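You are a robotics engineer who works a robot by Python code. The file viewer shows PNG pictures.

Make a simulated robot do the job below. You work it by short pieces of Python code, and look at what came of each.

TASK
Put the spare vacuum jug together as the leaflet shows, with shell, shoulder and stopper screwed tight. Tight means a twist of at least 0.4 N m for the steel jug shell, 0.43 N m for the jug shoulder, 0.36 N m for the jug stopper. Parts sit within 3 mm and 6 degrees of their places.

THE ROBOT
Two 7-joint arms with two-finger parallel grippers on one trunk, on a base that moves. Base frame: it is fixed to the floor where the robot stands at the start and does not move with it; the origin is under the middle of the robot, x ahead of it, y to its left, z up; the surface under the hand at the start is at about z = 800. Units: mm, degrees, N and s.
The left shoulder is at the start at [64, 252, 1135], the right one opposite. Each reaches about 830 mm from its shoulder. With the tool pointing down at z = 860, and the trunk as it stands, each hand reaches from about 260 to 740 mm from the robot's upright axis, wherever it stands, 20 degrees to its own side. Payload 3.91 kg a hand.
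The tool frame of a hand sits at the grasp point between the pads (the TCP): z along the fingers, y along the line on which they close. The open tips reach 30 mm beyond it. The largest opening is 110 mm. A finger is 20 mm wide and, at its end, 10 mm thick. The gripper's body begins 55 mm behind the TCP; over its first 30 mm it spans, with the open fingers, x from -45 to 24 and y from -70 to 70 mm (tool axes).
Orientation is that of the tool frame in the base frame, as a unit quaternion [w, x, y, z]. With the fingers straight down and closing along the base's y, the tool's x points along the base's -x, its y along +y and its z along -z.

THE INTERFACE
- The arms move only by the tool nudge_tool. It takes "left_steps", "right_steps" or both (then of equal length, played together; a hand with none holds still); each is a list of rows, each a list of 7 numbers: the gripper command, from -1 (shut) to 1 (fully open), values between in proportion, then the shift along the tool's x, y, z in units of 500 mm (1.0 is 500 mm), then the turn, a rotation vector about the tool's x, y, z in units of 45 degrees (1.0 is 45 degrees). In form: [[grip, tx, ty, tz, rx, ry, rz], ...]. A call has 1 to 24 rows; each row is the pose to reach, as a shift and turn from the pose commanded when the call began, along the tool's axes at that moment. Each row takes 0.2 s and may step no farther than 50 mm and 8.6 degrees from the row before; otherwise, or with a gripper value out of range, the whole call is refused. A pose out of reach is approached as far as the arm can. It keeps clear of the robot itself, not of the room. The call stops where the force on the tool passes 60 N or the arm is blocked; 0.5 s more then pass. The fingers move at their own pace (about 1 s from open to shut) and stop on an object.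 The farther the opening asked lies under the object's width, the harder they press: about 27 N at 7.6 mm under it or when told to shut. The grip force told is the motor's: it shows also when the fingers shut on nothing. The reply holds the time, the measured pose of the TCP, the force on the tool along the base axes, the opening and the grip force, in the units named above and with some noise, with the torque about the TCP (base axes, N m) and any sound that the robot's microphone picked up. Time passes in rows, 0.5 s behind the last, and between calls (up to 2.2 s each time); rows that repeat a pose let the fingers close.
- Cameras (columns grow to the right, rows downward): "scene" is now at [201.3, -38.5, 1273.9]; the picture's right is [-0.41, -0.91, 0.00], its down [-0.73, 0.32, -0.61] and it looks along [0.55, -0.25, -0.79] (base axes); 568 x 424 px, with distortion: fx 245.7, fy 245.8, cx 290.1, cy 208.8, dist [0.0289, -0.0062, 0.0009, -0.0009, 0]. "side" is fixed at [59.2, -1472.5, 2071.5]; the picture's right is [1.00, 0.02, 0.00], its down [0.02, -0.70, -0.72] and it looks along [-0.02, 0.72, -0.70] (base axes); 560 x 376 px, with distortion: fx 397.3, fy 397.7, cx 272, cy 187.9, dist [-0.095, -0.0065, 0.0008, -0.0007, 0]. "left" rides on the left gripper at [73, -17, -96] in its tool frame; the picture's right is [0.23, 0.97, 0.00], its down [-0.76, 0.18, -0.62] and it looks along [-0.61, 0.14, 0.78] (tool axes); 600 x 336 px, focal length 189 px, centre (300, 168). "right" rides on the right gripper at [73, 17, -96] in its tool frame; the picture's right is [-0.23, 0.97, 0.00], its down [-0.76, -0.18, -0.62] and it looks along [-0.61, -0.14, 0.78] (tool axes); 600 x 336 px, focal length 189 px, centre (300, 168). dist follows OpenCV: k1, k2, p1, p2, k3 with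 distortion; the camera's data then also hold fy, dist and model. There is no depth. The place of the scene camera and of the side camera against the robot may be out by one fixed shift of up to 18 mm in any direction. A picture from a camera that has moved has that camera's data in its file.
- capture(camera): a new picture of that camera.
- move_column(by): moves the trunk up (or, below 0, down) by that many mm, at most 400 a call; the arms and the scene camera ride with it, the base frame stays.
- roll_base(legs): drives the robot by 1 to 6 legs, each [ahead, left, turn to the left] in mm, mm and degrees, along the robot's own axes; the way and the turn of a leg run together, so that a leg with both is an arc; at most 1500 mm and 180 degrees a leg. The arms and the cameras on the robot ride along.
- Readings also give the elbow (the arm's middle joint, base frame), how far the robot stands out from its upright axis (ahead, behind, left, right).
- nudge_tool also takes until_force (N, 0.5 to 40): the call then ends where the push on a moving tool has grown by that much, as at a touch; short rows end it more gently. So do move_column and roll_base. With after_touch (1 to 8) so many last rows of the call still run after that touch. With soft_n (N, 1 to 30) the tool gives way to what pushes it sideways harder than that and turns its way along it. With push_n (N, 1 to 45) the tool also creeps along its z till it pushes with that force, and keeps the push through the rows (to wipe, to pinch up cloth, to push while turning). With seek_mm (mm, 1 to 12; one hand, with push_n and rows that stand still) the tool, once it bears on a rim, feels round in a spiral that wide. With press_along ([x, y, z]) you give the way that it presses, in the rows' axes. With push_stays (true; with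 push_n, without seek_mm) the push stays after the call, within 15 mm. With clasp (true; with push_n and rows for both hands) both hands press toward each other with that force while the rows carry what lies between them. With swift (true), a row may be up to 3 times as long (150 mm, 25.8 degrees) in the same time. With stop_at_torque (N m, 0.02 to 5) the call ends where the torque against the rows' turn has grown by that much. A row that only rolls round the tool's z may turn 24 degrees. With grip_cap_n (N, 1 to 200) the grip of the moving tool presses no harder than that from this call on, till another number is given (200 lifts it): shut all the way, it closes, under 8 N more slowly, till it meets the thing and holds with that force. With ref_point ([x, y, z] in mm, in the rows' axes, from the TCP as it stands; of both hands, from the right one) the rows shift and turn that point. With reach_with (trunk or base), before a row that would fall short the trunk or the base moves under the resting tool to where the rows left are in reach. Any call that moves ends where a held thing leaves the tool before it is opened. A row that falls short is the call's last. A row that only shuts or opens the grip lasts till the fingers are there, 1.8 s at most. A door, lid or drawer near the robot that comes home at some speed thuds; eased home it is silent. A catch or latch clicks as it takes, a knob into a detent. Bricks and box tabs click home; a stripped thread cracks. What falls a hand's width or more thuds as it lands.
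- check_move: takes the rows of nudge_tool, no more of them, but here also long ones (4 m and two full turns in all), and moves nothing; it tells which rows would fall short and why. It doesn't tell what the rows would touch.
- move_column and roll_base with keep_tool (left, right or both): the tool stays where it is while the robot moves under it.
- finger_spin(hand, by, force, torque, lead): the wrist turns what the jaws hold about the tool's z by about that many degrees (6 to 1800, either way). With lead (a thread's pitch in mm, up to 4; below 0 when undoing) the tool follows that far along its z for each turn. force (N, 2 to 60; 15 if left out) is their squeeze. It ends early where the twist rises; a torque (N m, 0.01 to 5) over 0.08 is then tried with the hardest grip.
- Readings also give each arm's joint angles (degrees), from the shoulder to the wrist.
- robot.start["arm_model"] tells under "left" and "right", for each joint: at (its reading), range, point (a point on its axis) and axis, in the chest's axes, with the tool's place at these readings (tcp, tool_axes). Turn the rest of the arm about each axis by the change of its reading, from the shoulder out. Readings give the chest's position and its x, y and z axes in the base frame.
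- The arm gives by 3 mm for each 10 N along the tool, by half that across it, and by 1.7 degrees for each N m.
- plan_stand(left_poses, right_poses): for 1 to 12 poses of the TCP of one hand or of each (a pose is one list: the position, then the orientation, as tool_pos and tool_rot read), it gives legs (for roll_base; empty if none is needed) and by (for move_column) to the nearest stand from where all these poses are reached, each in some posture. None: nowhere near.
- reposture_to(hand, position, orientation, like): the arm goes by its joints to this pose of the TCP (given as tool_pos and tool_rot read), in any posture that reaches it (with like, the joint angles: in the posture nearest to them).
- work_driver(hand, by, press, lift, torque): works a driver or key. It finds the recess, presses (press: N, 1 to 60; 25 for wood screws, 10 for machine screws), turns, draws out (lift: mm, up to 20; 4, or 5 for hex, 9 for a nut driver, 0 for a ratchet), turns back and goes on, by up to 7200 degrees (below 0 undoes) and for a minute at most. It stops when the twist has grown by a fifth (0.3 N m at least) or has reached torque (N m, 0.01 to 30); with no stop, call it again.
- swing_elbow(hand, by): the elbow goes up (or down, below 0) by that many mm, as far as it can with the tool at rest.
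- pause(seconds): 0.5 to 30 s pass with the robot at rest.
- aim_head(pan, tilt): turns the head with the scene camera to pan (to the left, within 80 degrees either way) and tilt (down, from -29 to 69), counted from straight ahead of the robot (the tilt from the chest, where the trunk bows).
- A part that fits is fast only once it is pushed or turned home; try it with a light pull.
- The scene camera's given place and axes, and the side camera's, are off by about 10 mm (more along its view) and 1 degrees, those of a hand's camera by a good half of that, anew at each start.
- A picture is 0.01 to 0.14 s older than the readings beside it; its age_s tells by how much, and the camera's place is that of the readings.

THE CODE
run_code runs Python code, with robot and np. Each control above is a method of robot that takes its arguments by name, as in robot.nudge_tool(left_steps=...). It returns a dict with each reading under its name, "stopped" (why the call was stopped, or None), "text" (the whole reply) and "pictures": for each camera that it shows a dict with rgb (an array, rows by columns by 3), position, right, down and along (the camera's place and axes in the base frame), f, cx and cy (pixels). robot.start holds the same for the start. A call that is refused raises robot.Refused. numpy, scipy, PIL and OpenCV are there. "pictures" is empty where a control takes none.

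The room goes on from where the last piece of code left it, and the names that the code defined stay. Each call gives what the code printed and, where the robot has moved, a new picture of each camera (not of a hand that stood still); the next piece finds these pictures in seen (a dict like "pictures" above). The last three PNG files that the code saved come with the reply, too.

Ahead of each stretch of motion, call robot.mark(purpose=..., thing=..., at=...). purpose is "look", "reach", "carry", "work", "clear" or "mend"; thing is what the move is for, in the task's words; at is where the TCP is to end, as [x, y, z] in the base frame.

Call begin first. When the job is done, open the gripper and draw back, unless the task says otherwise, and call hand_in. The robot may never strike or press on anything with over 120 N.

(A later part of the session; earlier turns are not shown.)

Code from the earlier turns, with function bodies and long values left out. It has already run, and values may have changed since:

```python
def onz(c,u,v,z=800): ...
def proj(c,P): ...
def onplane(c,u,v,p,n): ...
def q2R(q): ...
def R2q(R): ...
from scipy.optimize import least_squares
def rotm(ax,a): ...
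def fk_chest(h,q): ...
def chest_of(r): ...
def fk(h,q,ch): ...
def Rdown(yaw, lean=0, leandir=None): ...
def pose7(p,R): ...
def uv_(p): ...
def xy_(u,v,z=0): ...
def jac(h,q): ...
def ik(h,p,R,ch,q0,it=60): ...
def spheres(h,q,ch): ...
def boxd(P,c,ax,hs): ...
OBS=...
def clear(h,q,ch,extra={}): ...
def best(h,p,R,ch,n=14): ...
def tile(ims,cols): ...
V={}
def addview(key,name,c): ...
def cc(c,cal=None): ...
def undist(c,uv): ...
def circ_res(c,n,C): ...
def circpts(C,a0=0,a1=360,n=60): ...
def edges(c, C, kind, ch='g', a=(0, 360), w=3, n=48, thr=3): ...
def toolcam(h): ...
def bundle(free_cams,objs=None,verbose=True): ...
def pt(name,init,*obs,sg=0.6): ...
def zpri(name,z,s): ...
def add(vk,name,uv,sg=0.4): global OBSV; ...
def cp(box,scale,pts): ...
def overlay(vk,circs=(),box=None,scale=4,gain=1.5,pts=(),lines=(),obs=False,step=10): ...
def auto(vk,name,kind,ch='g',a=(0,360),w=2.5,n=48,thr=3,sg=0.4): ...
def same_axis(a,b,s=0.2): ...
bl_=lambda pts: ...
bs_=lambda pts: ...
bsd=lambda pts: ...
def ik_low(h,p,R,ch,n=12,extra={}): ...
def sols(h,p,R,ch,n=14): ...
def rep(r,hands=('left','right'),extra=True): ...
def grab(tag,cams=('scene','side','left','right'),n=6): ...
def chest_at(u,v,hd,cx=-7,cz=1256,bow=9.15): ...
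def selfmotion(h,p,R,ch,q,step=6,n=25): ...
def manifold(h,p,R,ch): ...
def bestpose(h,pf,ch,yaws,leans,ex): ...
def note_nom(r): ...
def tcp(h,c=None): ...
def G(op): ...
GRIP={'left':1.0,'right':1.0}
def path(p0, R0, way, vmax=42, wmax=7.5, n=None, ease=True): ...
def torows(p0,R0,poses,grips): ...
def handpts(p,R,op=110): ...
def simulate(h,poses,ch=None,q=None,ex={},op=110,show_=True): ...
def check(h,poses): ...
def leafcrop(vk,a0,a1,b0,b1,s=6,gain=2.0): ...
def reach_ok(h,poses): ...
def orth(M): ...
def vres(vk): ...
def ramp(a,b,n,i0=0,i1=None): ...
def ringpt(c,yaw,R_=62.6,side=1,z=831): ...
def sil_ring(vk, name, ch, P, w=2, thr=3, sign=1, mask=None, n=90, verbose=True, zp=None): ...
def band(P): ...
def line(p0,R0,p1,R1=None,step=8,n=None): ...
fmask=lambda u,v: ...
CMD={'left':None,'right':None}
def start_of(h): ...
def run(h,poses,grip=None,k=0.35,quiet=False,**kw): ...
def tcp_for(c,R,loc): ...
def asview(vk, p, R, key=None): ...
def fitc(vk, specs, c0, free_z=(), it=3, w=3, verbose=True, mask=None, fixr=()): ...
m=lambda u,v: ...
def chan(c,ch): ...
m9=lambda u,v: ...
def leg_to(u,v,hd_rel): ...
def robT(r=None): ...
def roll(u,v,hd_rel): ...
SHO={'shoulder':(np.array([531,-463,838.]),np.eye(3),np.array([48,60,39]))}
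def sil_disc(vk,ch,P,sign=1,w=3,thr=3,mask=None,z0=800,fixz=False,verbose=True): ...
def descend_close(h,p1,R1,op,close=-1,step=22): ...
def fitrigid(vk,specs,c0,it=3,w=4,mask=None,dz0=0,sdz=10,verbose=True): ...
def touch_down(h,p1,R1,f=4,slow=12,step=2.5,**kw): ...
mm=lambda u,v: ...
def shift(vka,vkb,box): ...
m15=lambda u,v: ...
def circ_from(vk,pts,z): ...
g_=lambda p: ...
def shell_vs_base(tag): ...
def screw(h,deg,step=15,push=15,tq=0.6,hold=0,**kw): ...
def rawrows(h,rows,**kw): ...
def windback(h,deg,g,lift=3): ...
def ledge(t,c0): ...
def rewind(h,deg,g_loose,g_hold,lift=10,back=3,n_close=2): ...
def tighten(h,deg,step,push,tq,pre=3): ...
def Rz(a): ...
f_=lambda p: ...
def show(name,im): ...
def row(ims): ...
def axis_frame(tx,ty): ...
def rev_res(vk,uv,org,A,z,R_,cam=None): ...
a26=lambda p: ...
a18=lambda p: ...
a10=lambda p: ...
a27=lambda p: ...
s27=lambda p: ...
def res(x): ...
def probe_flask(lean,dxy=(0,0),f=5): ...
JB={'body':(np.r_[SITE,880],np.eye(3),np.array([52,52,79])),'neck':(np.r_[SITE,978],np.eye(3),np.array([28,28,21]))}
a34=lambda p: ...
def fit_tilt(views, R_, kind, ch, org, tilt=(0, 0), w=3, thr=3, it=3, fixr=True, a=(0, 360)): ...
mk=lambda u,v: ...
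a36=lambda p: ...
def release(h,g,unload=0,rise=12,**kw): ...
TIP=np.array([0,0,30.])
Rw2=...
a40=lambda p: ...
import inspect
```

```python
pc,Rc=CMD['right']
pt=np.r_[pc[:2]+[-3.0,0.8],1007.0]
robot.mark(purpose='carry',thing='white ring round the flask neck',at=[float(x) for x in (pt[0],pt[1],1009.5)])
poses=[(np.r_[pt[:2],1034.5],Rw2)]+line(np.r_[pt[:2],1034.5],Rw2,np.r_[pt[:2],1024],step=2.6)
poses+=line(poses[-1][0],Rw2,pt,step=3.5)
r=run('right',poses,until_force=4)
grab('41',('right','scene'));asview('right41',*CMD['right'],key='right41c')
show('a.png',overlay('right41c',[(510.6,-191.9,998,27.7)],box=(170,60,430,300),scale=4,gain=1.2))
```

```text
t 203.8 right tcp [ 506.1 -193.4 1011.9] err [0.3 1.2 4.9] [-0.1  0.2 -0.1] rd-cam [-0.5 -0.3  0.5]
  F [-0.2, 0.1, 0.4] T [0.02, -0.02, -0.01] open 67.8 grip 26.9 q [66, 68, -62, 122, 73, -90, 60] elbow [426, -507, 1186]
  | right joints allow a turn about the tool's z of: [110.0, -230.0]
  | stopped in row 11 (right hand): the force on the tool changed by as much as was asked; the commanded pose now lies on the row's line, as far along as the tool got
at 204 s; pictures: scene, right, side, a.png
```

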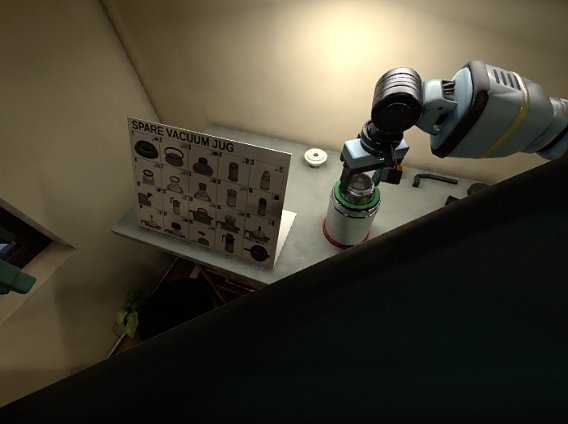

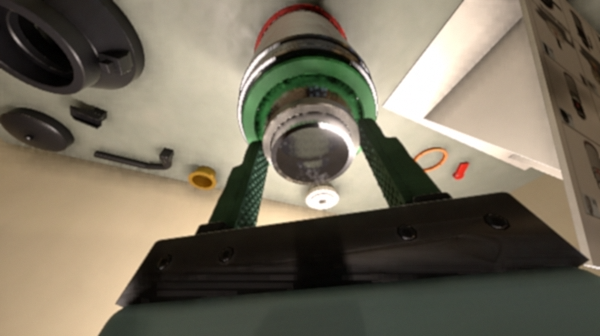

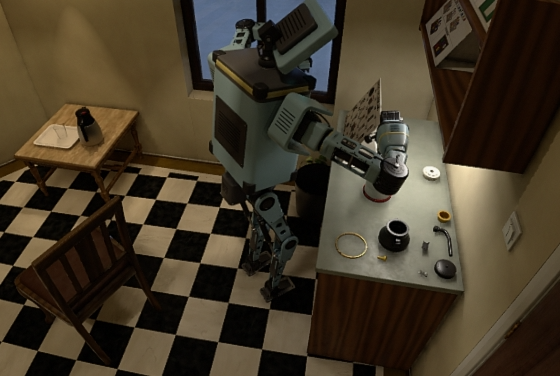

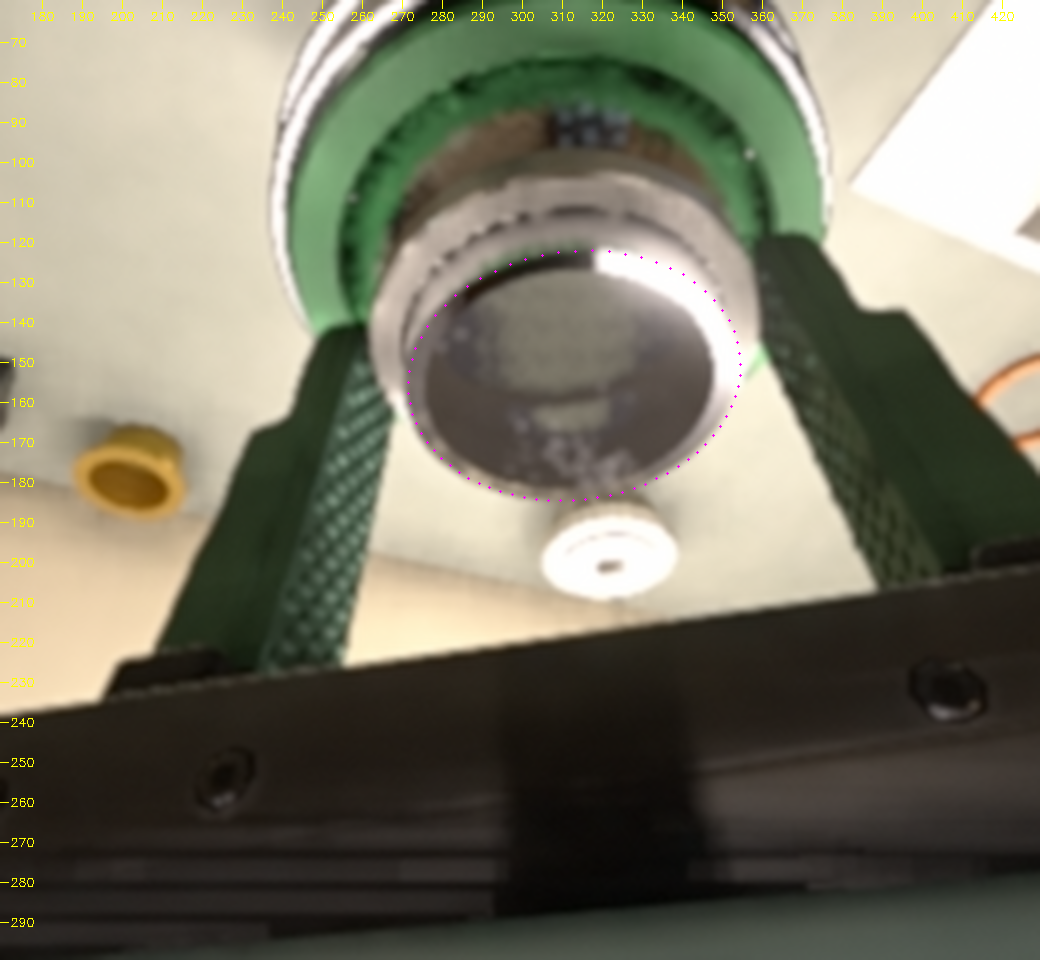

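```python
pc,Rc=CMD['right']
robot.mark(purpose='work',thing='white ring pressed onto the ledge of the flask neck',at=[float(pc[0]),float(pc[1]),1010.0])
poses=line(pc,Rc,np.r_[pc[:2],1005.5],step=1.6)
r=run('right',poses+[poses[-1]],until_force=14)
print(CMD['right'][0])
grab('42',('right',));asview('right42',*tcp('right'),key='right42c')
# strainer measurement from the views at hand
for vk in ['right39c','right40c','right41c']:
    c=cc(V[vk]);print(vk,proj(c,np.array([[765,-345,830.]])))
show('a.png',row([overlay('right39c',[(765,-345,830,28.5)],box=(150,105,250,190),scale=8,gain=1.2),overlay('right41c',[(765,-345,830,28.5)],box=(175,150,235,200),scale=13,gain=1.2)]))
```

```text
t 205.6 right tcp [ 506.  -194.6 1012.4] err [ 0.3 -0.   6.9] [ 0.2  0.  -0.2] rd-cam [-0.   0.7  0.1]
  F [0.0, -0.1, 0.4] T [0.02, 0.01, 0.02] open 67.8 grip 26.4 q [66, 68, -62, 122, 73, -90, 60] elbow [424, -506, 1185]
  | right joints allow a turn about the tool's z of: [110.0, -230.0]
  | stopped in row 6 (right hand): the force on the tool changed by as much as was asked; the commanded pose now lies on the row's line, as far along as the tool got
[ 505.73467648 -194.61539871 1011.93      ]
right39c [[198.10165834 158.26054051]]
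right40c [[207.07073753 173.45024068]]
right41c [[202.81314657 182.97896771]]
at 206 s; pictures: scene, side, a.png
```

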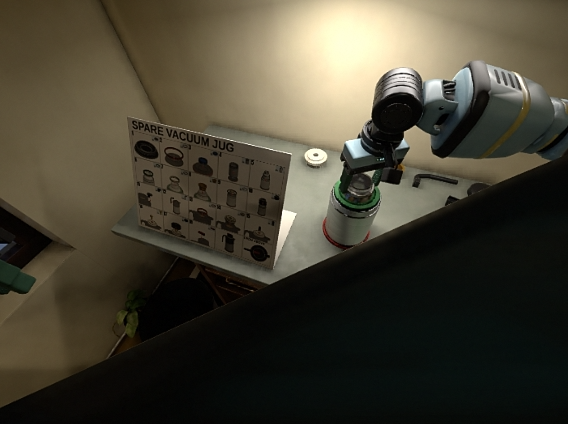

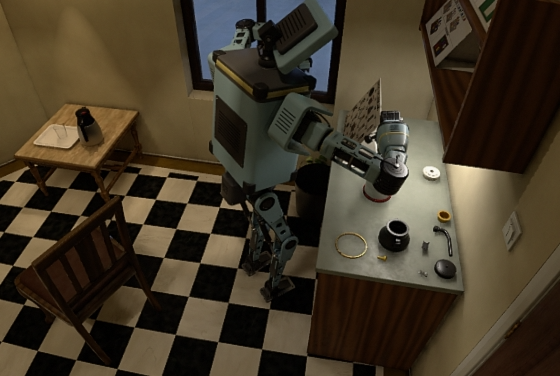

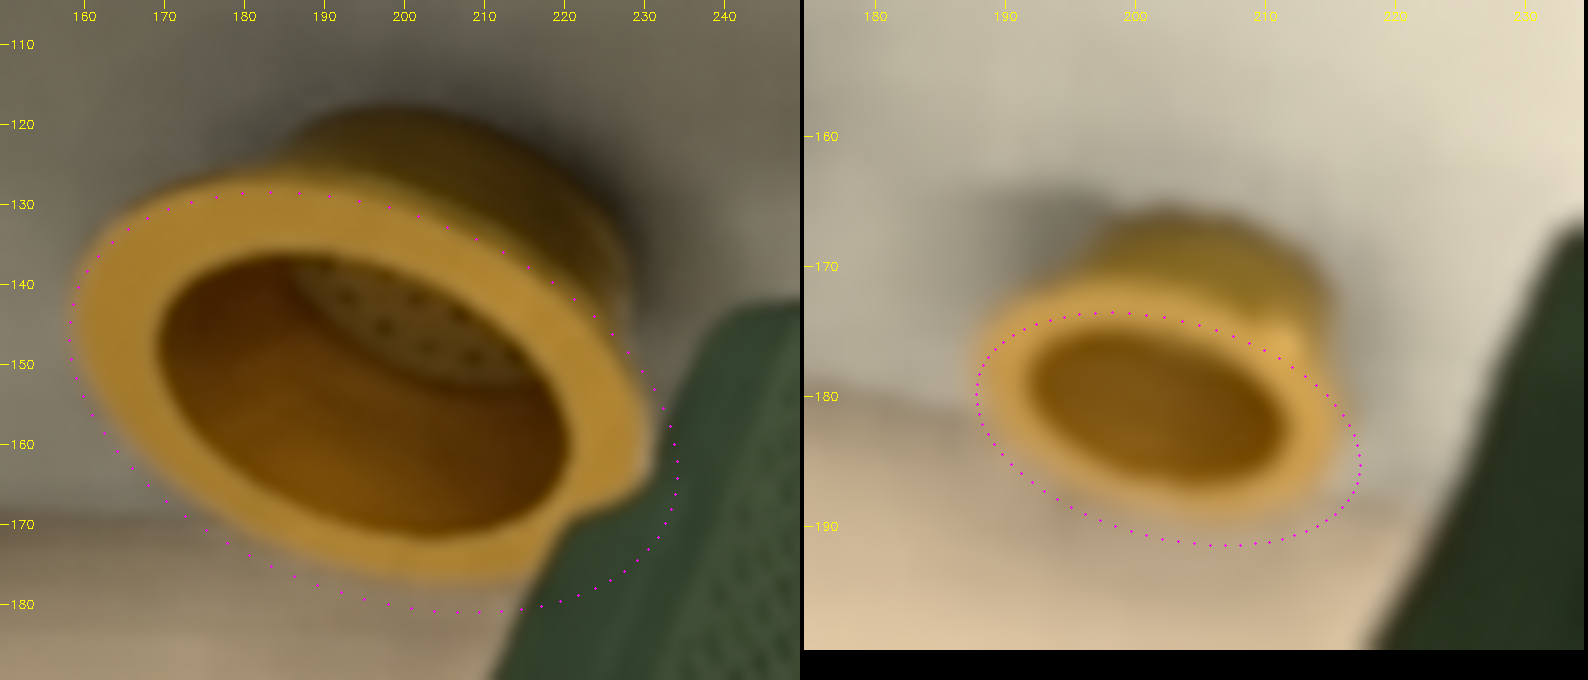

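```python
def multi_circ(views,specs,x0,it=3,w=4,mask={}):
    # joint fit of coaxial level circles in several views; specs: (kind,ch,thr,(a0,a1),zi,ri) indices into x
    x=np.array(x0,float)
    for k in range(it):
        D=[]
        for vk in views:
            c=cc(V[vk])
            for s in specs:
                C=[x[0],x[1],x[s[4]] if isinstance(s[4],int) else s[4],x[s[5]]]
                uv=edges(c,C,s[0],s[1],a=s[3],w=w if k==0 else 2,n=60,thr=s[2])
                if vk in mask and len(uv): uv=uv[np.array([mask[vk](u,v) for u,v in uv])]
                if len(uv): D.append((c,undist(c,uv),s))
        rr=lambda y:[circ_res(c,d,[y[0],y[1],y[s[4]] if isinstance(s[4],int) else s[4],y[s[5]]]) for c,d,s in D]
        s_=least_squares(lambda y:np.concatenate(rr(y)+[(y-np.array(x0))*.01]),x,loss='soft_l1',f_scale=.3);x=s_.x
    print(x.round(2),[len(d[1]) for d in D],[round(float(a.mean()),2) for a in rr(x)],np.sqrt(np.mean(s_.fun**2)).round(2))
    return x
x=multi_circ(['right39c','right41c','right40c'],[('+','R',3,(0,360),2,3)],[763,-343,828,20])
x=multi_circ(['right39c','right41c','right40c'],[('+','R',3,(0,360),2,3),('-','yel',3,(-90,90),2,4),('-','yel',3,(150,200),800.,5)],[*x,27.5,22],mask={'right39c':lambda u,v:not(u>215 and v>160)})
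STR=x
show('a.png',row([overlay('right39c',[(x[0],x[1],x[2],x[3]),(x[0],x[1],x[2],x[4]),(x[0],x[1],800,x[5])],box=(150,105,250,190),scale=8,gain=1.2),overlay('right41c',[(x[0],x[1],x[2],x[3]),(x[0],x[1],x[2],x[4]),(x[0],x[1],800,x[5])],box=(175,150,235,200),scale=13,gain=1.2)]))
print(uv_(x[:2]))
```

```text
[ 765.84 -349.15  824.89   19.75] [60, 60, 60] [0.13, -0.21, -0.22] 0.28
[ 765.38 -348.77  825.29   19.61   27.21   19.57] [53, 40, 60, 60, 60, 60, 60, 60, 60] [0.17, 0.21, 0.19, -0.17, -0.11, -0.43, -0.18, -0.1, -0.36] 0.3
[501.60640221 349.88749351]
at 206 s; pictures: a.png
```

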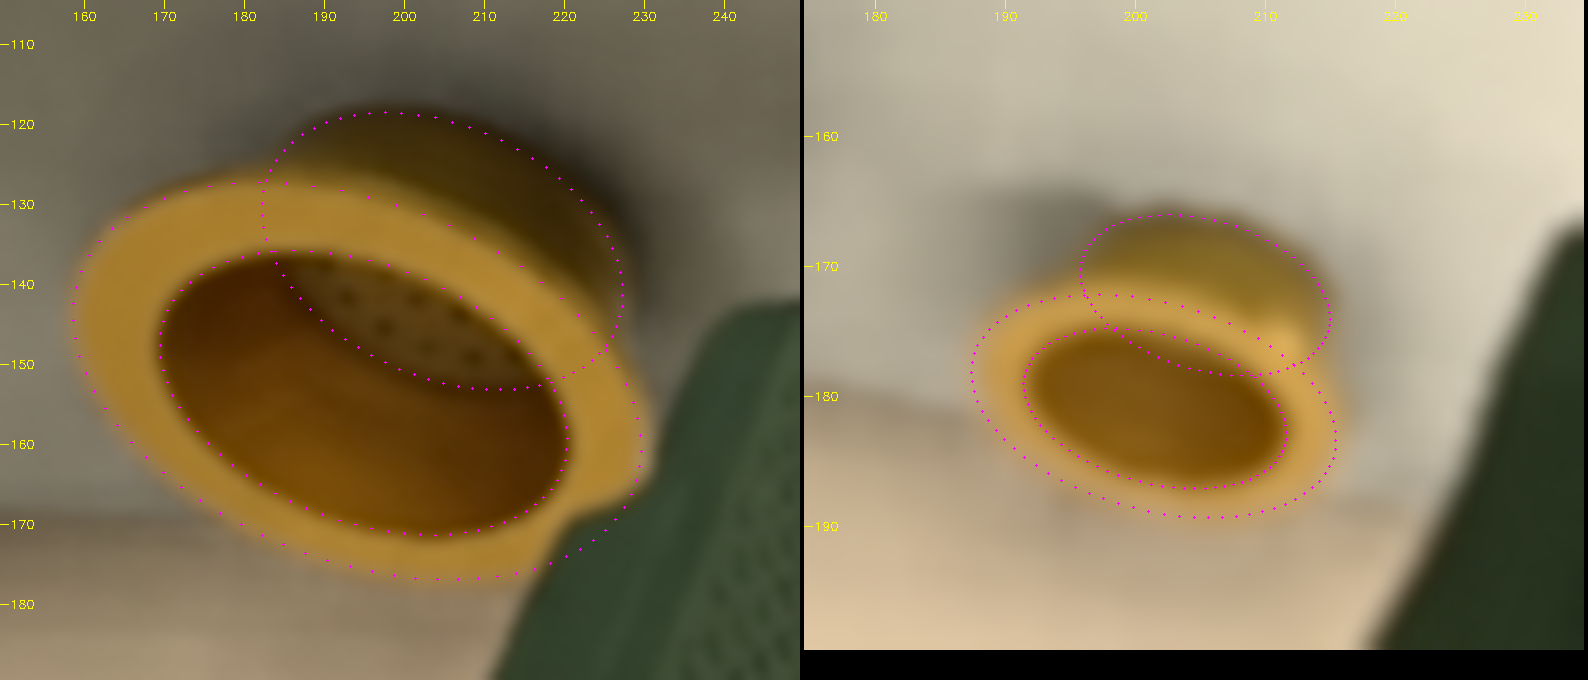

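```python
JB['body']=(np.array([510.4,-192,881.]),np.eye(3),np.array([54,54,82]));JB['neck']=(np.array([510.4,-192,980.]),np.eye(3),np.array([28,28,19]))
Rs=Rdown(-11,11)
ps=tcp_for([765.4,-348.8,824.0],Rs,np.array([0,0,26.0]))
print(ps)
p0,R0=CMD['right']
ph=ps+[0,0,26]
way=[(p0+[0,0,36],R0),(np.array([600,-250,1040.]),Rdown(12,8)),(np.array([725,-333,935.]),Rdown(-8,11)),(ph,Rs)]
poses=path(p0,R0,way)
simulate('right',poses,ex=JB,op=76)
simulate('right',poses+[(ps,Rs)],op=70)
for p,R in poses: print(p.round(0),end=' ')
```

```text
[ 760.53011429 -347.85339011  849.52230677]
rows 12 end q [ 63.  55. -62.  51.  69. -68.  39.] elbow [ 446. -446. 1142.] {'leaflet': (83, 0), 'cabinet': (47, 4), 'wall': (20, 11), 'counter': (44, 11), 'body': (41, 0), 'neck': (5, 0)}
rows 13 end q [ 62.  52. -62.  46.  69. -65.  37.] elbow [ 446. -433. 1131.] {'leaflet': (83, 0), 'cabinet': (47, 4), 'wall': (20, 11), 'counter': (18, 12)}
[ 506. -195. 1035.] [ 522. -204. 1047.] [ 555. -223. 1045.] [ 588. -243. 1042.] [ 620. -263. 1034.] [ 648. -282. 1017.] [ 673. -300.  995.] [ 697. -317.  969.] [ 719. -330.  942.] [ 741. -340.  912.] [ 755. -346.  887.] [ 761. -348.  876.]
at 206 s; pictures: none, as the robot has not moved
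```

```python
robot.mark(purpose='clear',thing='white ring',at=[float(p0[0]),float(p0[1]),float(p0[2]+14)])
release('right',G(80),unload=0,rise=14)
grab('43',('right',));asview('right43',*CMD['right'],key='right43c')
p0,R0=CMD['right']
way=[(np.r_[p0[:2],1046],R0),(np.array([600,-250,1040.]),Rdown(12,8)),(np.array([725,-333,935.]),Rdown(-8,11)),(ph,Rs)]
poses=path(p0,R0,way)
robot.mark(purpose='reach',thing='tea strainer',at=[float(x) for x in ps])
if reach_ok('right',poses):
    run('right',poses,ramp(G(80),G(68),len(poses),4,9))
    grab('44',('right',));asview('right44',*CMD['right'],key='right44c')
    x=multi_circ(['right44c'],[('+','R',3,(0,360),825.3,3),('-','yel',3,(-90,90),825.3,4)],STR[:5])
    show('a.png',row([overlay('right43c',[(510.6,-191.9,998,27.7),(510.6,-191.9,985.5,34.7)],box=(220,50,400,200),scale=5,gain=1.2),overlay('right44c',[(x[0],x[1],825.3,x[3]),(x[0],x[1],825.3,x[4])],box=(220,50,400,200),scale=5,gain=1.2)]))
```

```text
t 207.0 tcp [ 505.5 -195.1 1025.4] yaw 24.9 tilt [6.5 3.1] F [0.1, 0.6, 0.3] T [-0.02, 0.01, 0.0] open 79.8 grip 0.0 None
t 209.8 right tcp [ 760.7 -346.5  877.2] err [0.2 1.3 1.7] [ 0.  -0.  -0.1] rd-cam [-1.1 -0.7  0.4]
  F [-0.5, -0.3, -0.5] T [0.03, -0.02, 0.0] open 68.2 grip 0.1 q [63, 55, -60, 50, 68, -68, 39] elbow [441, -445, 1140]
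  | right joints allow a turn about the tool's z of: [130.0, -210.0]
[ 766.43 -351.46  825.29   19.83   27.11] [60, 60] [0.0, 0.01] 0.13
at 210 s; pictures: scene, right, side, a.png
```

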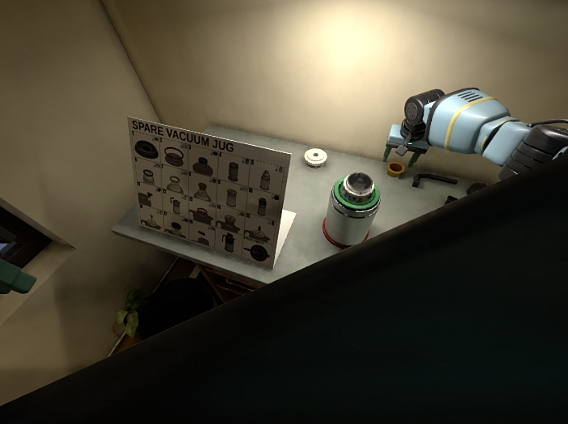

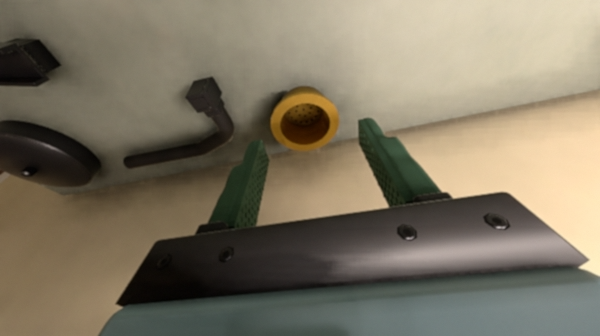

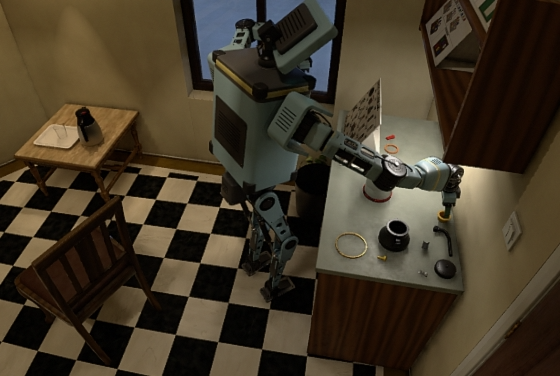

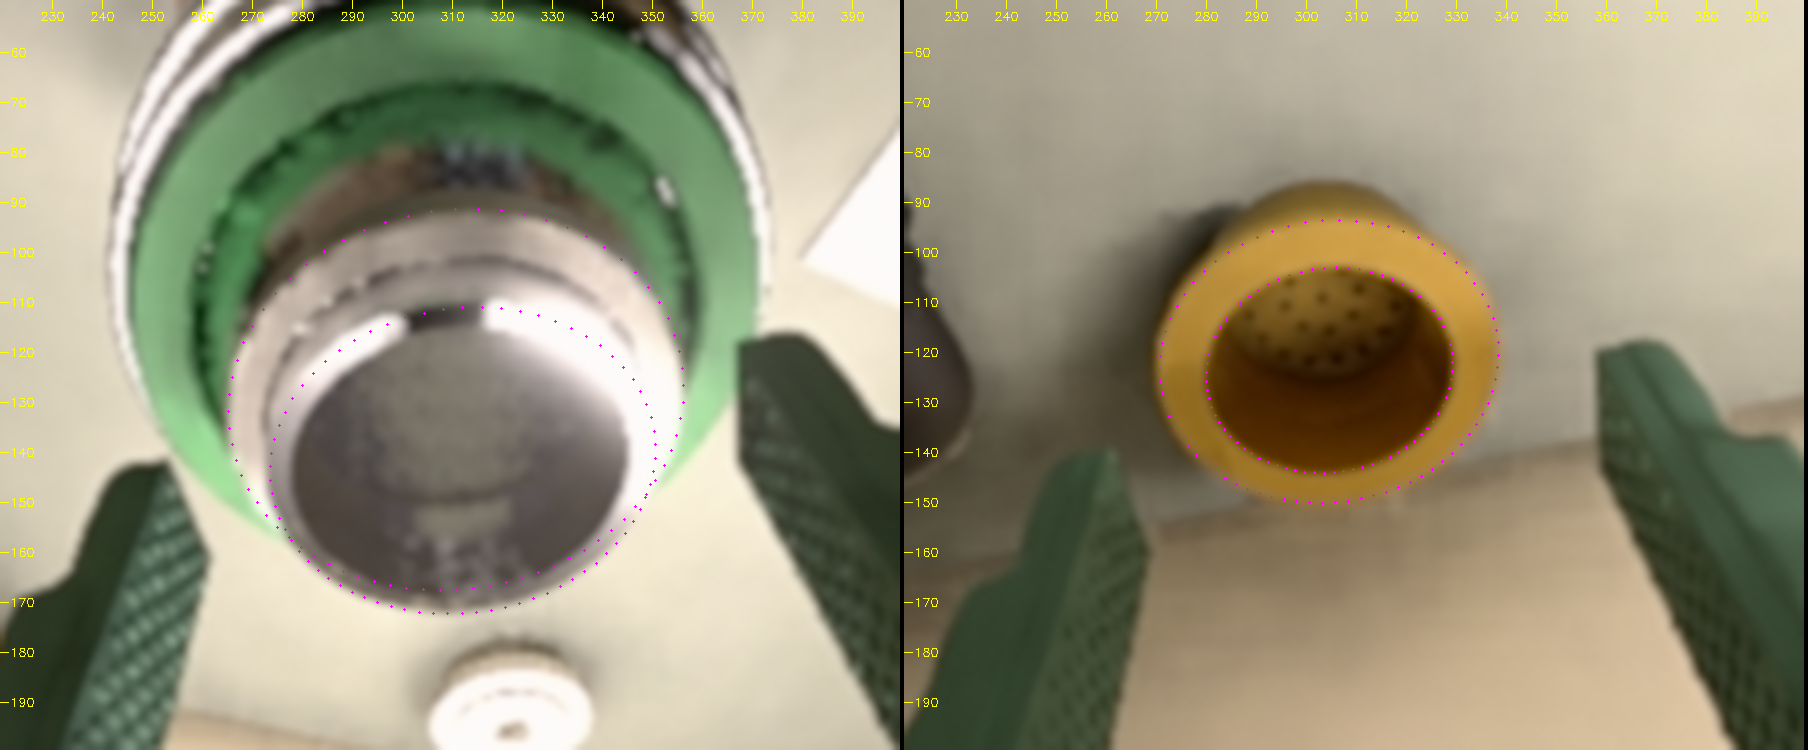

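```python
x=multi_circ(['right44c','right39c'],[('+','R',3,(0,360),2,3),('-','yel',3,(-90,90),2,4)],STR[:5],mask={'right39c':lambda u,v:not(u>215 and v>160)})
x2=multi_circ(['right44c'],[('+','R',3,(0,360),2,3),('-','yel',3,(-90,90),2,4),('-','yel',3,(140,200),800.,5)],[766,-351,825.3,19.8,27.1,19.6])
show('a.png',row([overlay('right44c',[(x[0],x[1],x[2],x[3]),(x[0],x[1],x[2],x[4]),(x[0],x[1],800,19.6)],box=(260,75,350,160),scale=9,gain=1.5),overlay('right39c',[(x[0],x[1],x[2],x[3]),(x[0],x[1],x[2],x[4]),(x[0],x[1],800,19.6)],box=(150,105,250,190),scale=9,gain=1.5)]))
show('b.png',overlay('right44c',box=(0,20,260,190),scale=7,gain=2.0))
```

```text
[ 769.97 -352.61  820.15   20.66   28.3 ] [60, 60, 53, 40] [-0.02, 0.01, 0.03, 0.06] 0.22
[ 762.19 -350.13  831.29   18.88   25.8    15.67] [60, 60, 58] [0.0, 0.02, 0.01] 0.13
at 210 s; pictures: a.png, b.png
```

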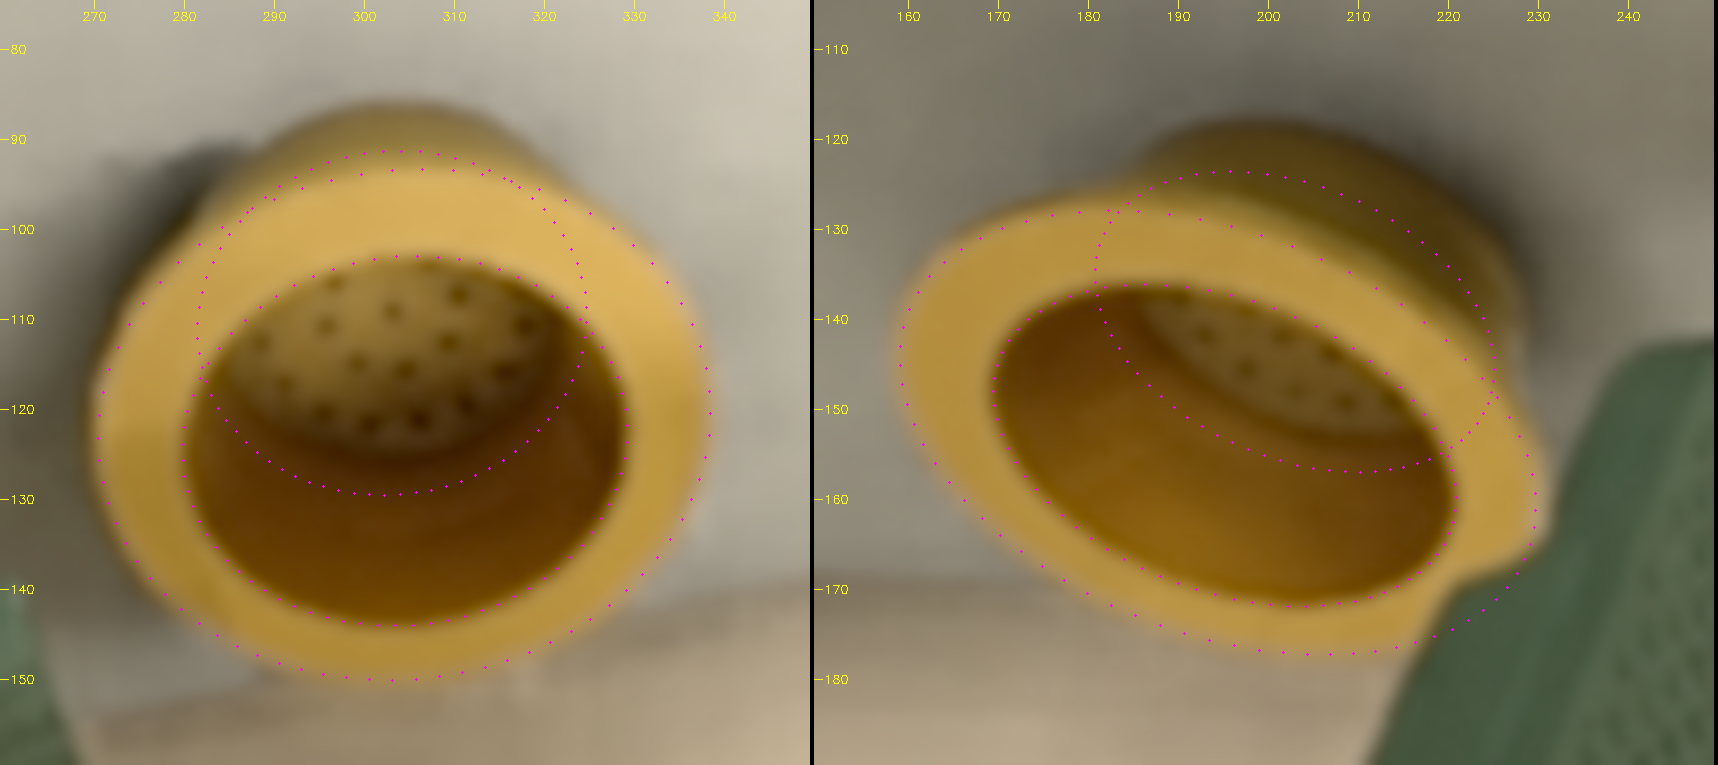

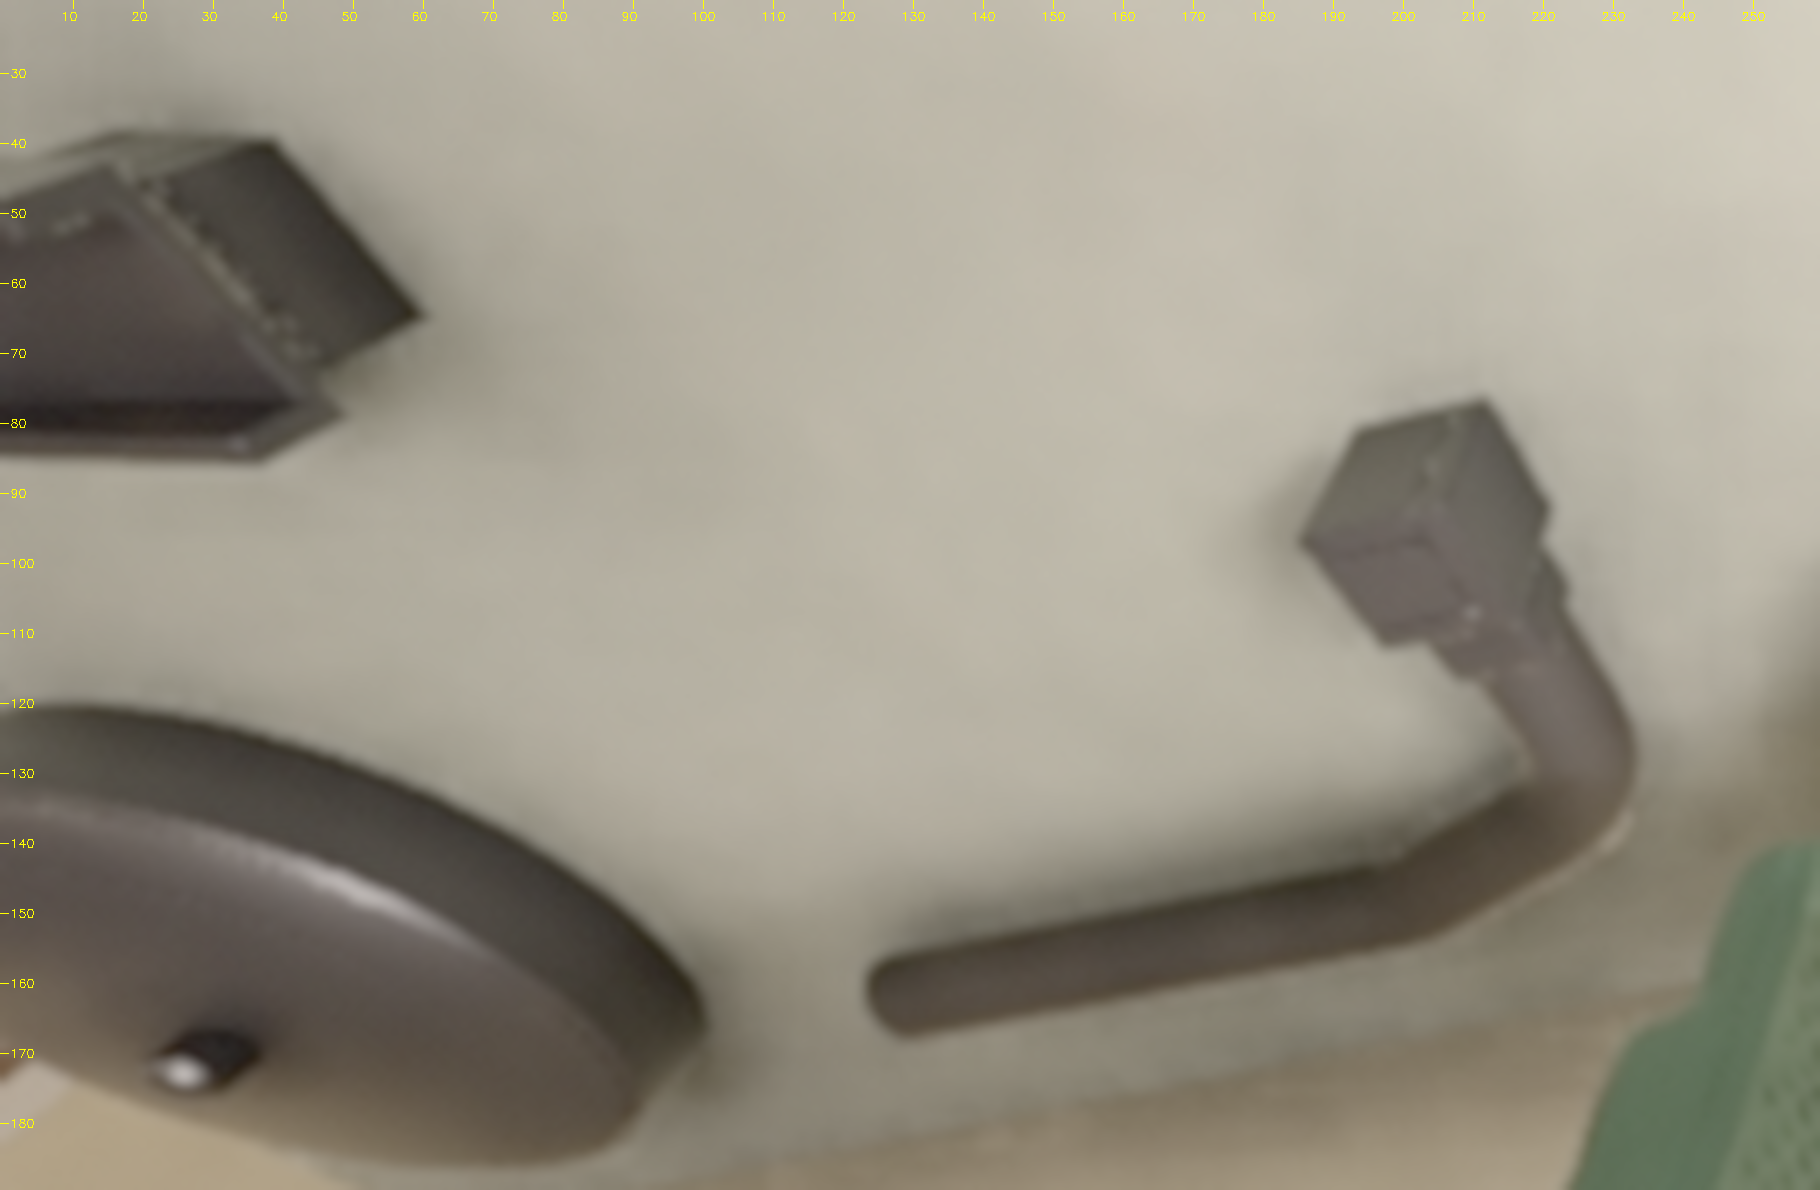

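```python
c44=cc(V['right44c']);c39=cc(V['right39c'])
b44=cp((260,75),9,[(255,165),(290,135),(340,110),(400,100),(460,110),(510,135),(550,170)])
b39=cp((150,105),9,[(1140-814,170),(1180-814,138),(1230-814,121),(1290-814,117),(1360-814,133),(1430-814,170),(1490-814,225),(1520-814,280)])
for z in (820,822.5,825,827.5):
    out=[]
    for vk,c,b in (('right44c',c44,b44),('right39c',c39,b39)):
        import io,contextlib
        with contextlib.redirect_stdout(io.StringIO()):
            x=multi_circ([vk],[('+','R',3,(0,360),float(z),3)],[766,-350,z,19.8])
        B=np.array([onz(c,u,v,800)[:2] for u,v in b]);rb=np.linalg.norm(B-x[:2],axis=1)
        out.append((x[[0,1,3]].round(1),rb.round(1)))
    print(z,*out,sep='\n   ')
# inner floor far edge in view 44
f44=cp((260,75),9,[(235,375),(290,425),(350,448),(410,450),(470,435),(520,400),(555,355)])
for z in (801,802,803): print(z,circ_from('right44c',f44,z))
```

```text
820
   (array([ 770.2, -352.6,   20.7]), array([22.8, 23.6, 24.3, 24.5, 24.2, 23.5, 22.7]))
   (array([ 770. , -352.9,   20.7]), array([21.5, 23.5, 25.2, 26.7, 27.6, 27.6, 27.1, 25.7]))
822.5
   (array([ 768.4, -352. ,   20.3]), array([21.2, 21.9, 22.4, 22.7, 22.4, 21.9, 21.5]))
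   (array([ 768. , -351. ,   20.3]), array([20.3, 21.7, 22.9, 24.2, 24.9, 24.9, 24.6, 23.6]))
825
   (array([ 766.6, -351.5,   19.9]), array([19.7, 20.1, 20.6, 20.9, 20.7, 20.5, 20.3]))
   (array([ 765.9, -349.2,   19.9]), array([19.4, 20. , 20.8, 21.7, 22.1, 22.2, 22.1, 21.6]))
827.5
   (array([ 764.9, -350.9,   19.5]), array([18.2, 18.4, 18.8, 19. , 19. , 19. , 19.3]))
   (array([ 763.9, -347.3,   19.5]), array([18.8, 18.7, 18.8, 19.2, 19.4, 19.5, 19.8, 19.9]))
801 [ 7.6576e+02 -3.5072e+02  1.7780e+01  1.0000e-01]
802 [ 7.6517e+02 -3.5054e+02  1.7670e+01  1.0000e-01]
803 [ 7.6458e+02 -3.5036e+02  1.7550e+01  1.0000e-01]
at 210 s; pictures: none, as the robot has not moved
```

```python
ps=tcp_for([765.6,-351.0,825.0],Rs,np.array([0,0,26.0]))
robot.mark(purpose='reach',thing='tea strainer',at=[float(x) for x in ps])
r=descend_close('right',ps,Rs,G(66),close=-1)
grab('45',('right',));asview('right45',*CMD['right'],key='right45c')
x=multi_circ(['right45c'],[('+','R',3,(0,360),826.3,3)],[765.6,-351,826.3,19.7])
show('a.png',overlay('right45c',[(x[0],x[1],826.3,x[3]),(x[0],x[1],826.3,27.3),(x[0],x[1],800,19.8)],box=(230,70,390,200),scale=7,gain=1.5))
```

```text
t 211.6 right tcp [ 761.2 -350.8  851.1] err [ 0.5 -0.8  0.6] [ 0.1  0.  -0.1] rd-cam [-0.7  0.5  0.6]
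  F [-0.6, 0.2, -0.1] T [-0.01, -0.01, 0.01] open 55.0 grip 26.8 q [61, 52, -60, 45, 68, -65, 37] elbow [442, -431, 1130]
  | right joints allow a turn about the tool's z of: [140.0, -210.0]
[ 765.6  -351.34  826.3    19.72] [60] [-0.01] 0.12
at 212 s; pictures: scene, right, side, a.png
```

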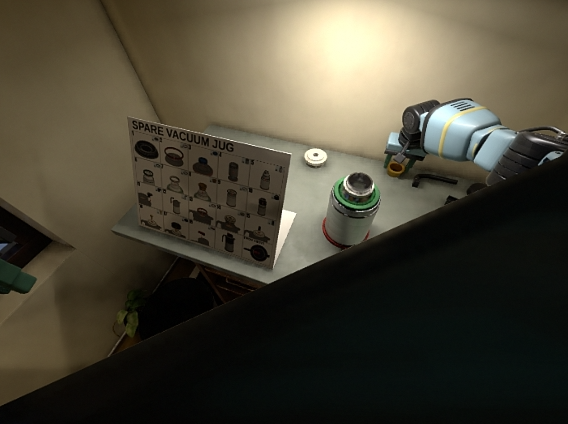

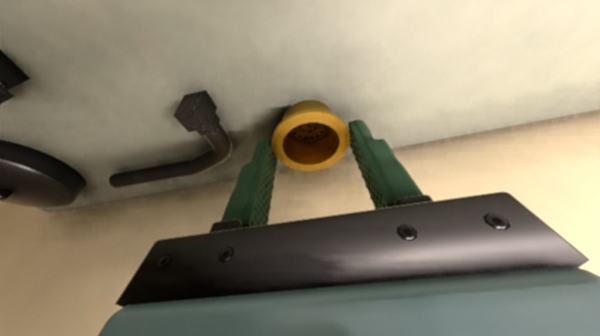

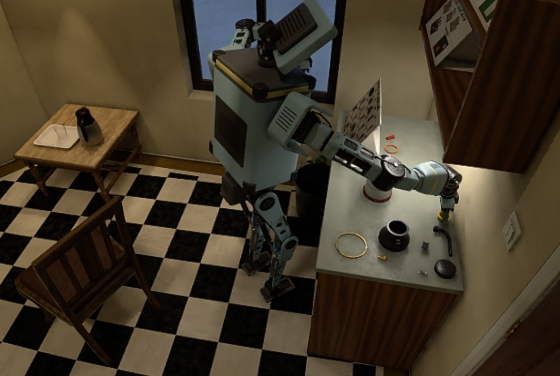

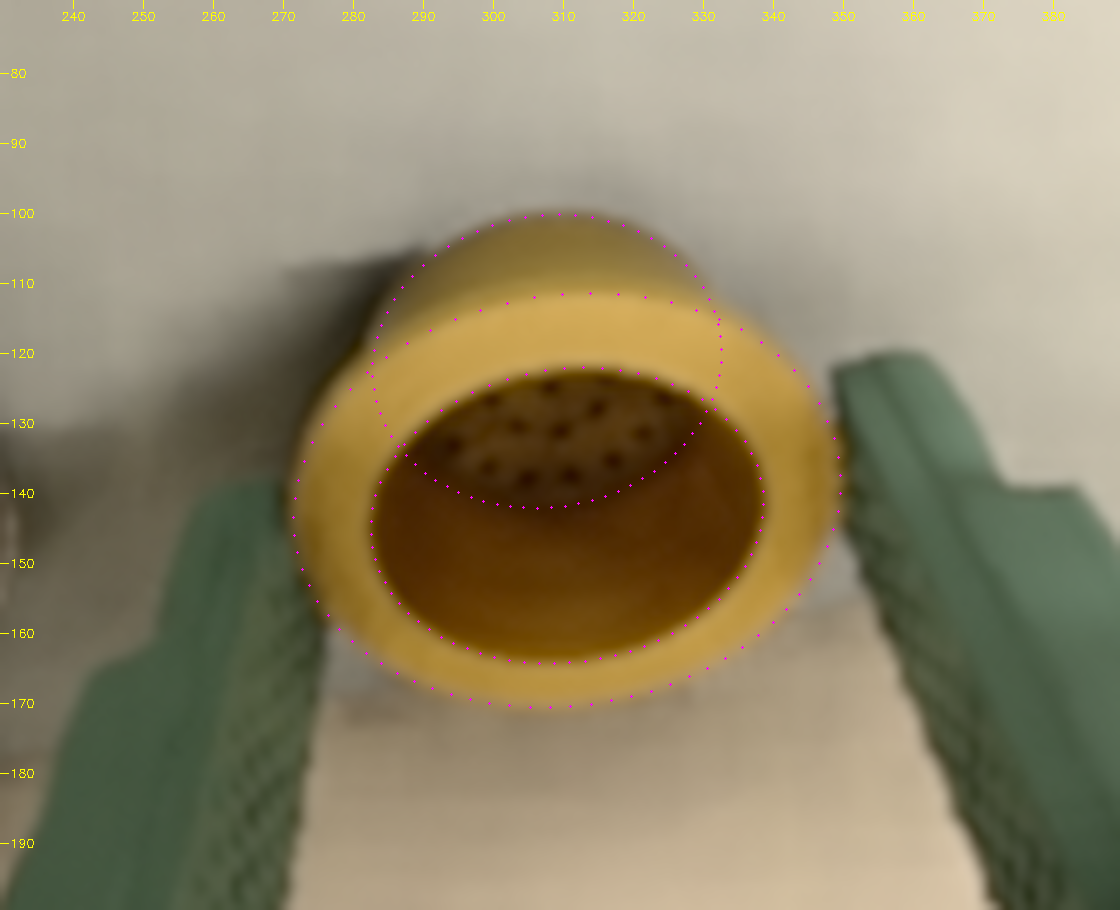

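```python
p0,R0=CMD['right'];Lst=R0.T@(np.array([765.6,-351.3,826.3])-p0);print(Lst)
Rs2=Rdown(10,11)
pe=tcp_for([510.5,-191.9,1031.0],Rs2,Lst)
way=[(p0+[-8,3,40],R0),(np.array([690,-305,1000.]),Rdown(-5,11)),(np.array([590,-243,1064.]),Rdown(4,11)),(pe+[12,-7,6],Rs2),(pe,Rs2)]
poses=path(p0,R0,way)
simulate('right',poses,ex=JB,op=55)
robot.mark(purpose='carry',thing='tea strainer into the flask mouth',at=[float(x) for x in pe-[0,0,30]])
if reach_ok('right',poses):
    run('right',poses)
    grab('46',('right','scene'));asview('right46',*CMD['right'],key='right46c')
    x=multi_circ(['right46c'],[('+','R',3,(0,360),2,3)],[510.5,-191.9,1031,19.72])
    x=fitrigid('right46c',[[1031,19.72,'+','R',(0,360),3]],x[:2])
    show('a.png',overlay('right46c',[(x[0],x[1],1031+x[2],19.72),(x[0],x[1],1031+x[2]-26.3,19.8),(510.5,-191.9,998,27.7),(510.5,-191.9,985.5,34.7),(510.5,-191.9,962.5,53)],box=(220,30,400,190),scale=7,gain=1.2))
```

```text
[-2.59722112e-02 -2.48150391e-02  2.49292180e+01]
rows 12 end q [ 68.  67. -57. 126.  72. -98.  77.] elbow [ 433. -501. 1191.] {'leaflet': (99, 11), 'cabinet': (30, 7), 'wall': (24, 0), 'counter': (42, 0), 'body': (61, 11), 'neck': (25, 11)}
t 214.5 right tcp [ 506.8 -192.6 1054.7] err [ 1.1  0.1 -0.8] [-0.3 -0.1 -0. ] rd-cam [0.1 0.1 0.5]
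  F [-0.2, -1.2, 0.0] T [-0.02, 0.01, 0.0] open 55.0 grip 26.9 q [70, 67, -58, 126, 72, -98, 77] elbow [432, -498, 1195]
  | right joints allow a turn about the tool's z of: [100.0, -250.0]
[ 510.52 -191.99 1030.97   19.52] [54] [-0.08] 0.36
right46c centre [ 511.43 -191.91] dz -1.01 n [54] mean res [-0.08] rms 0.37
at 214 s; pictures: scene, right, side, a.png
```

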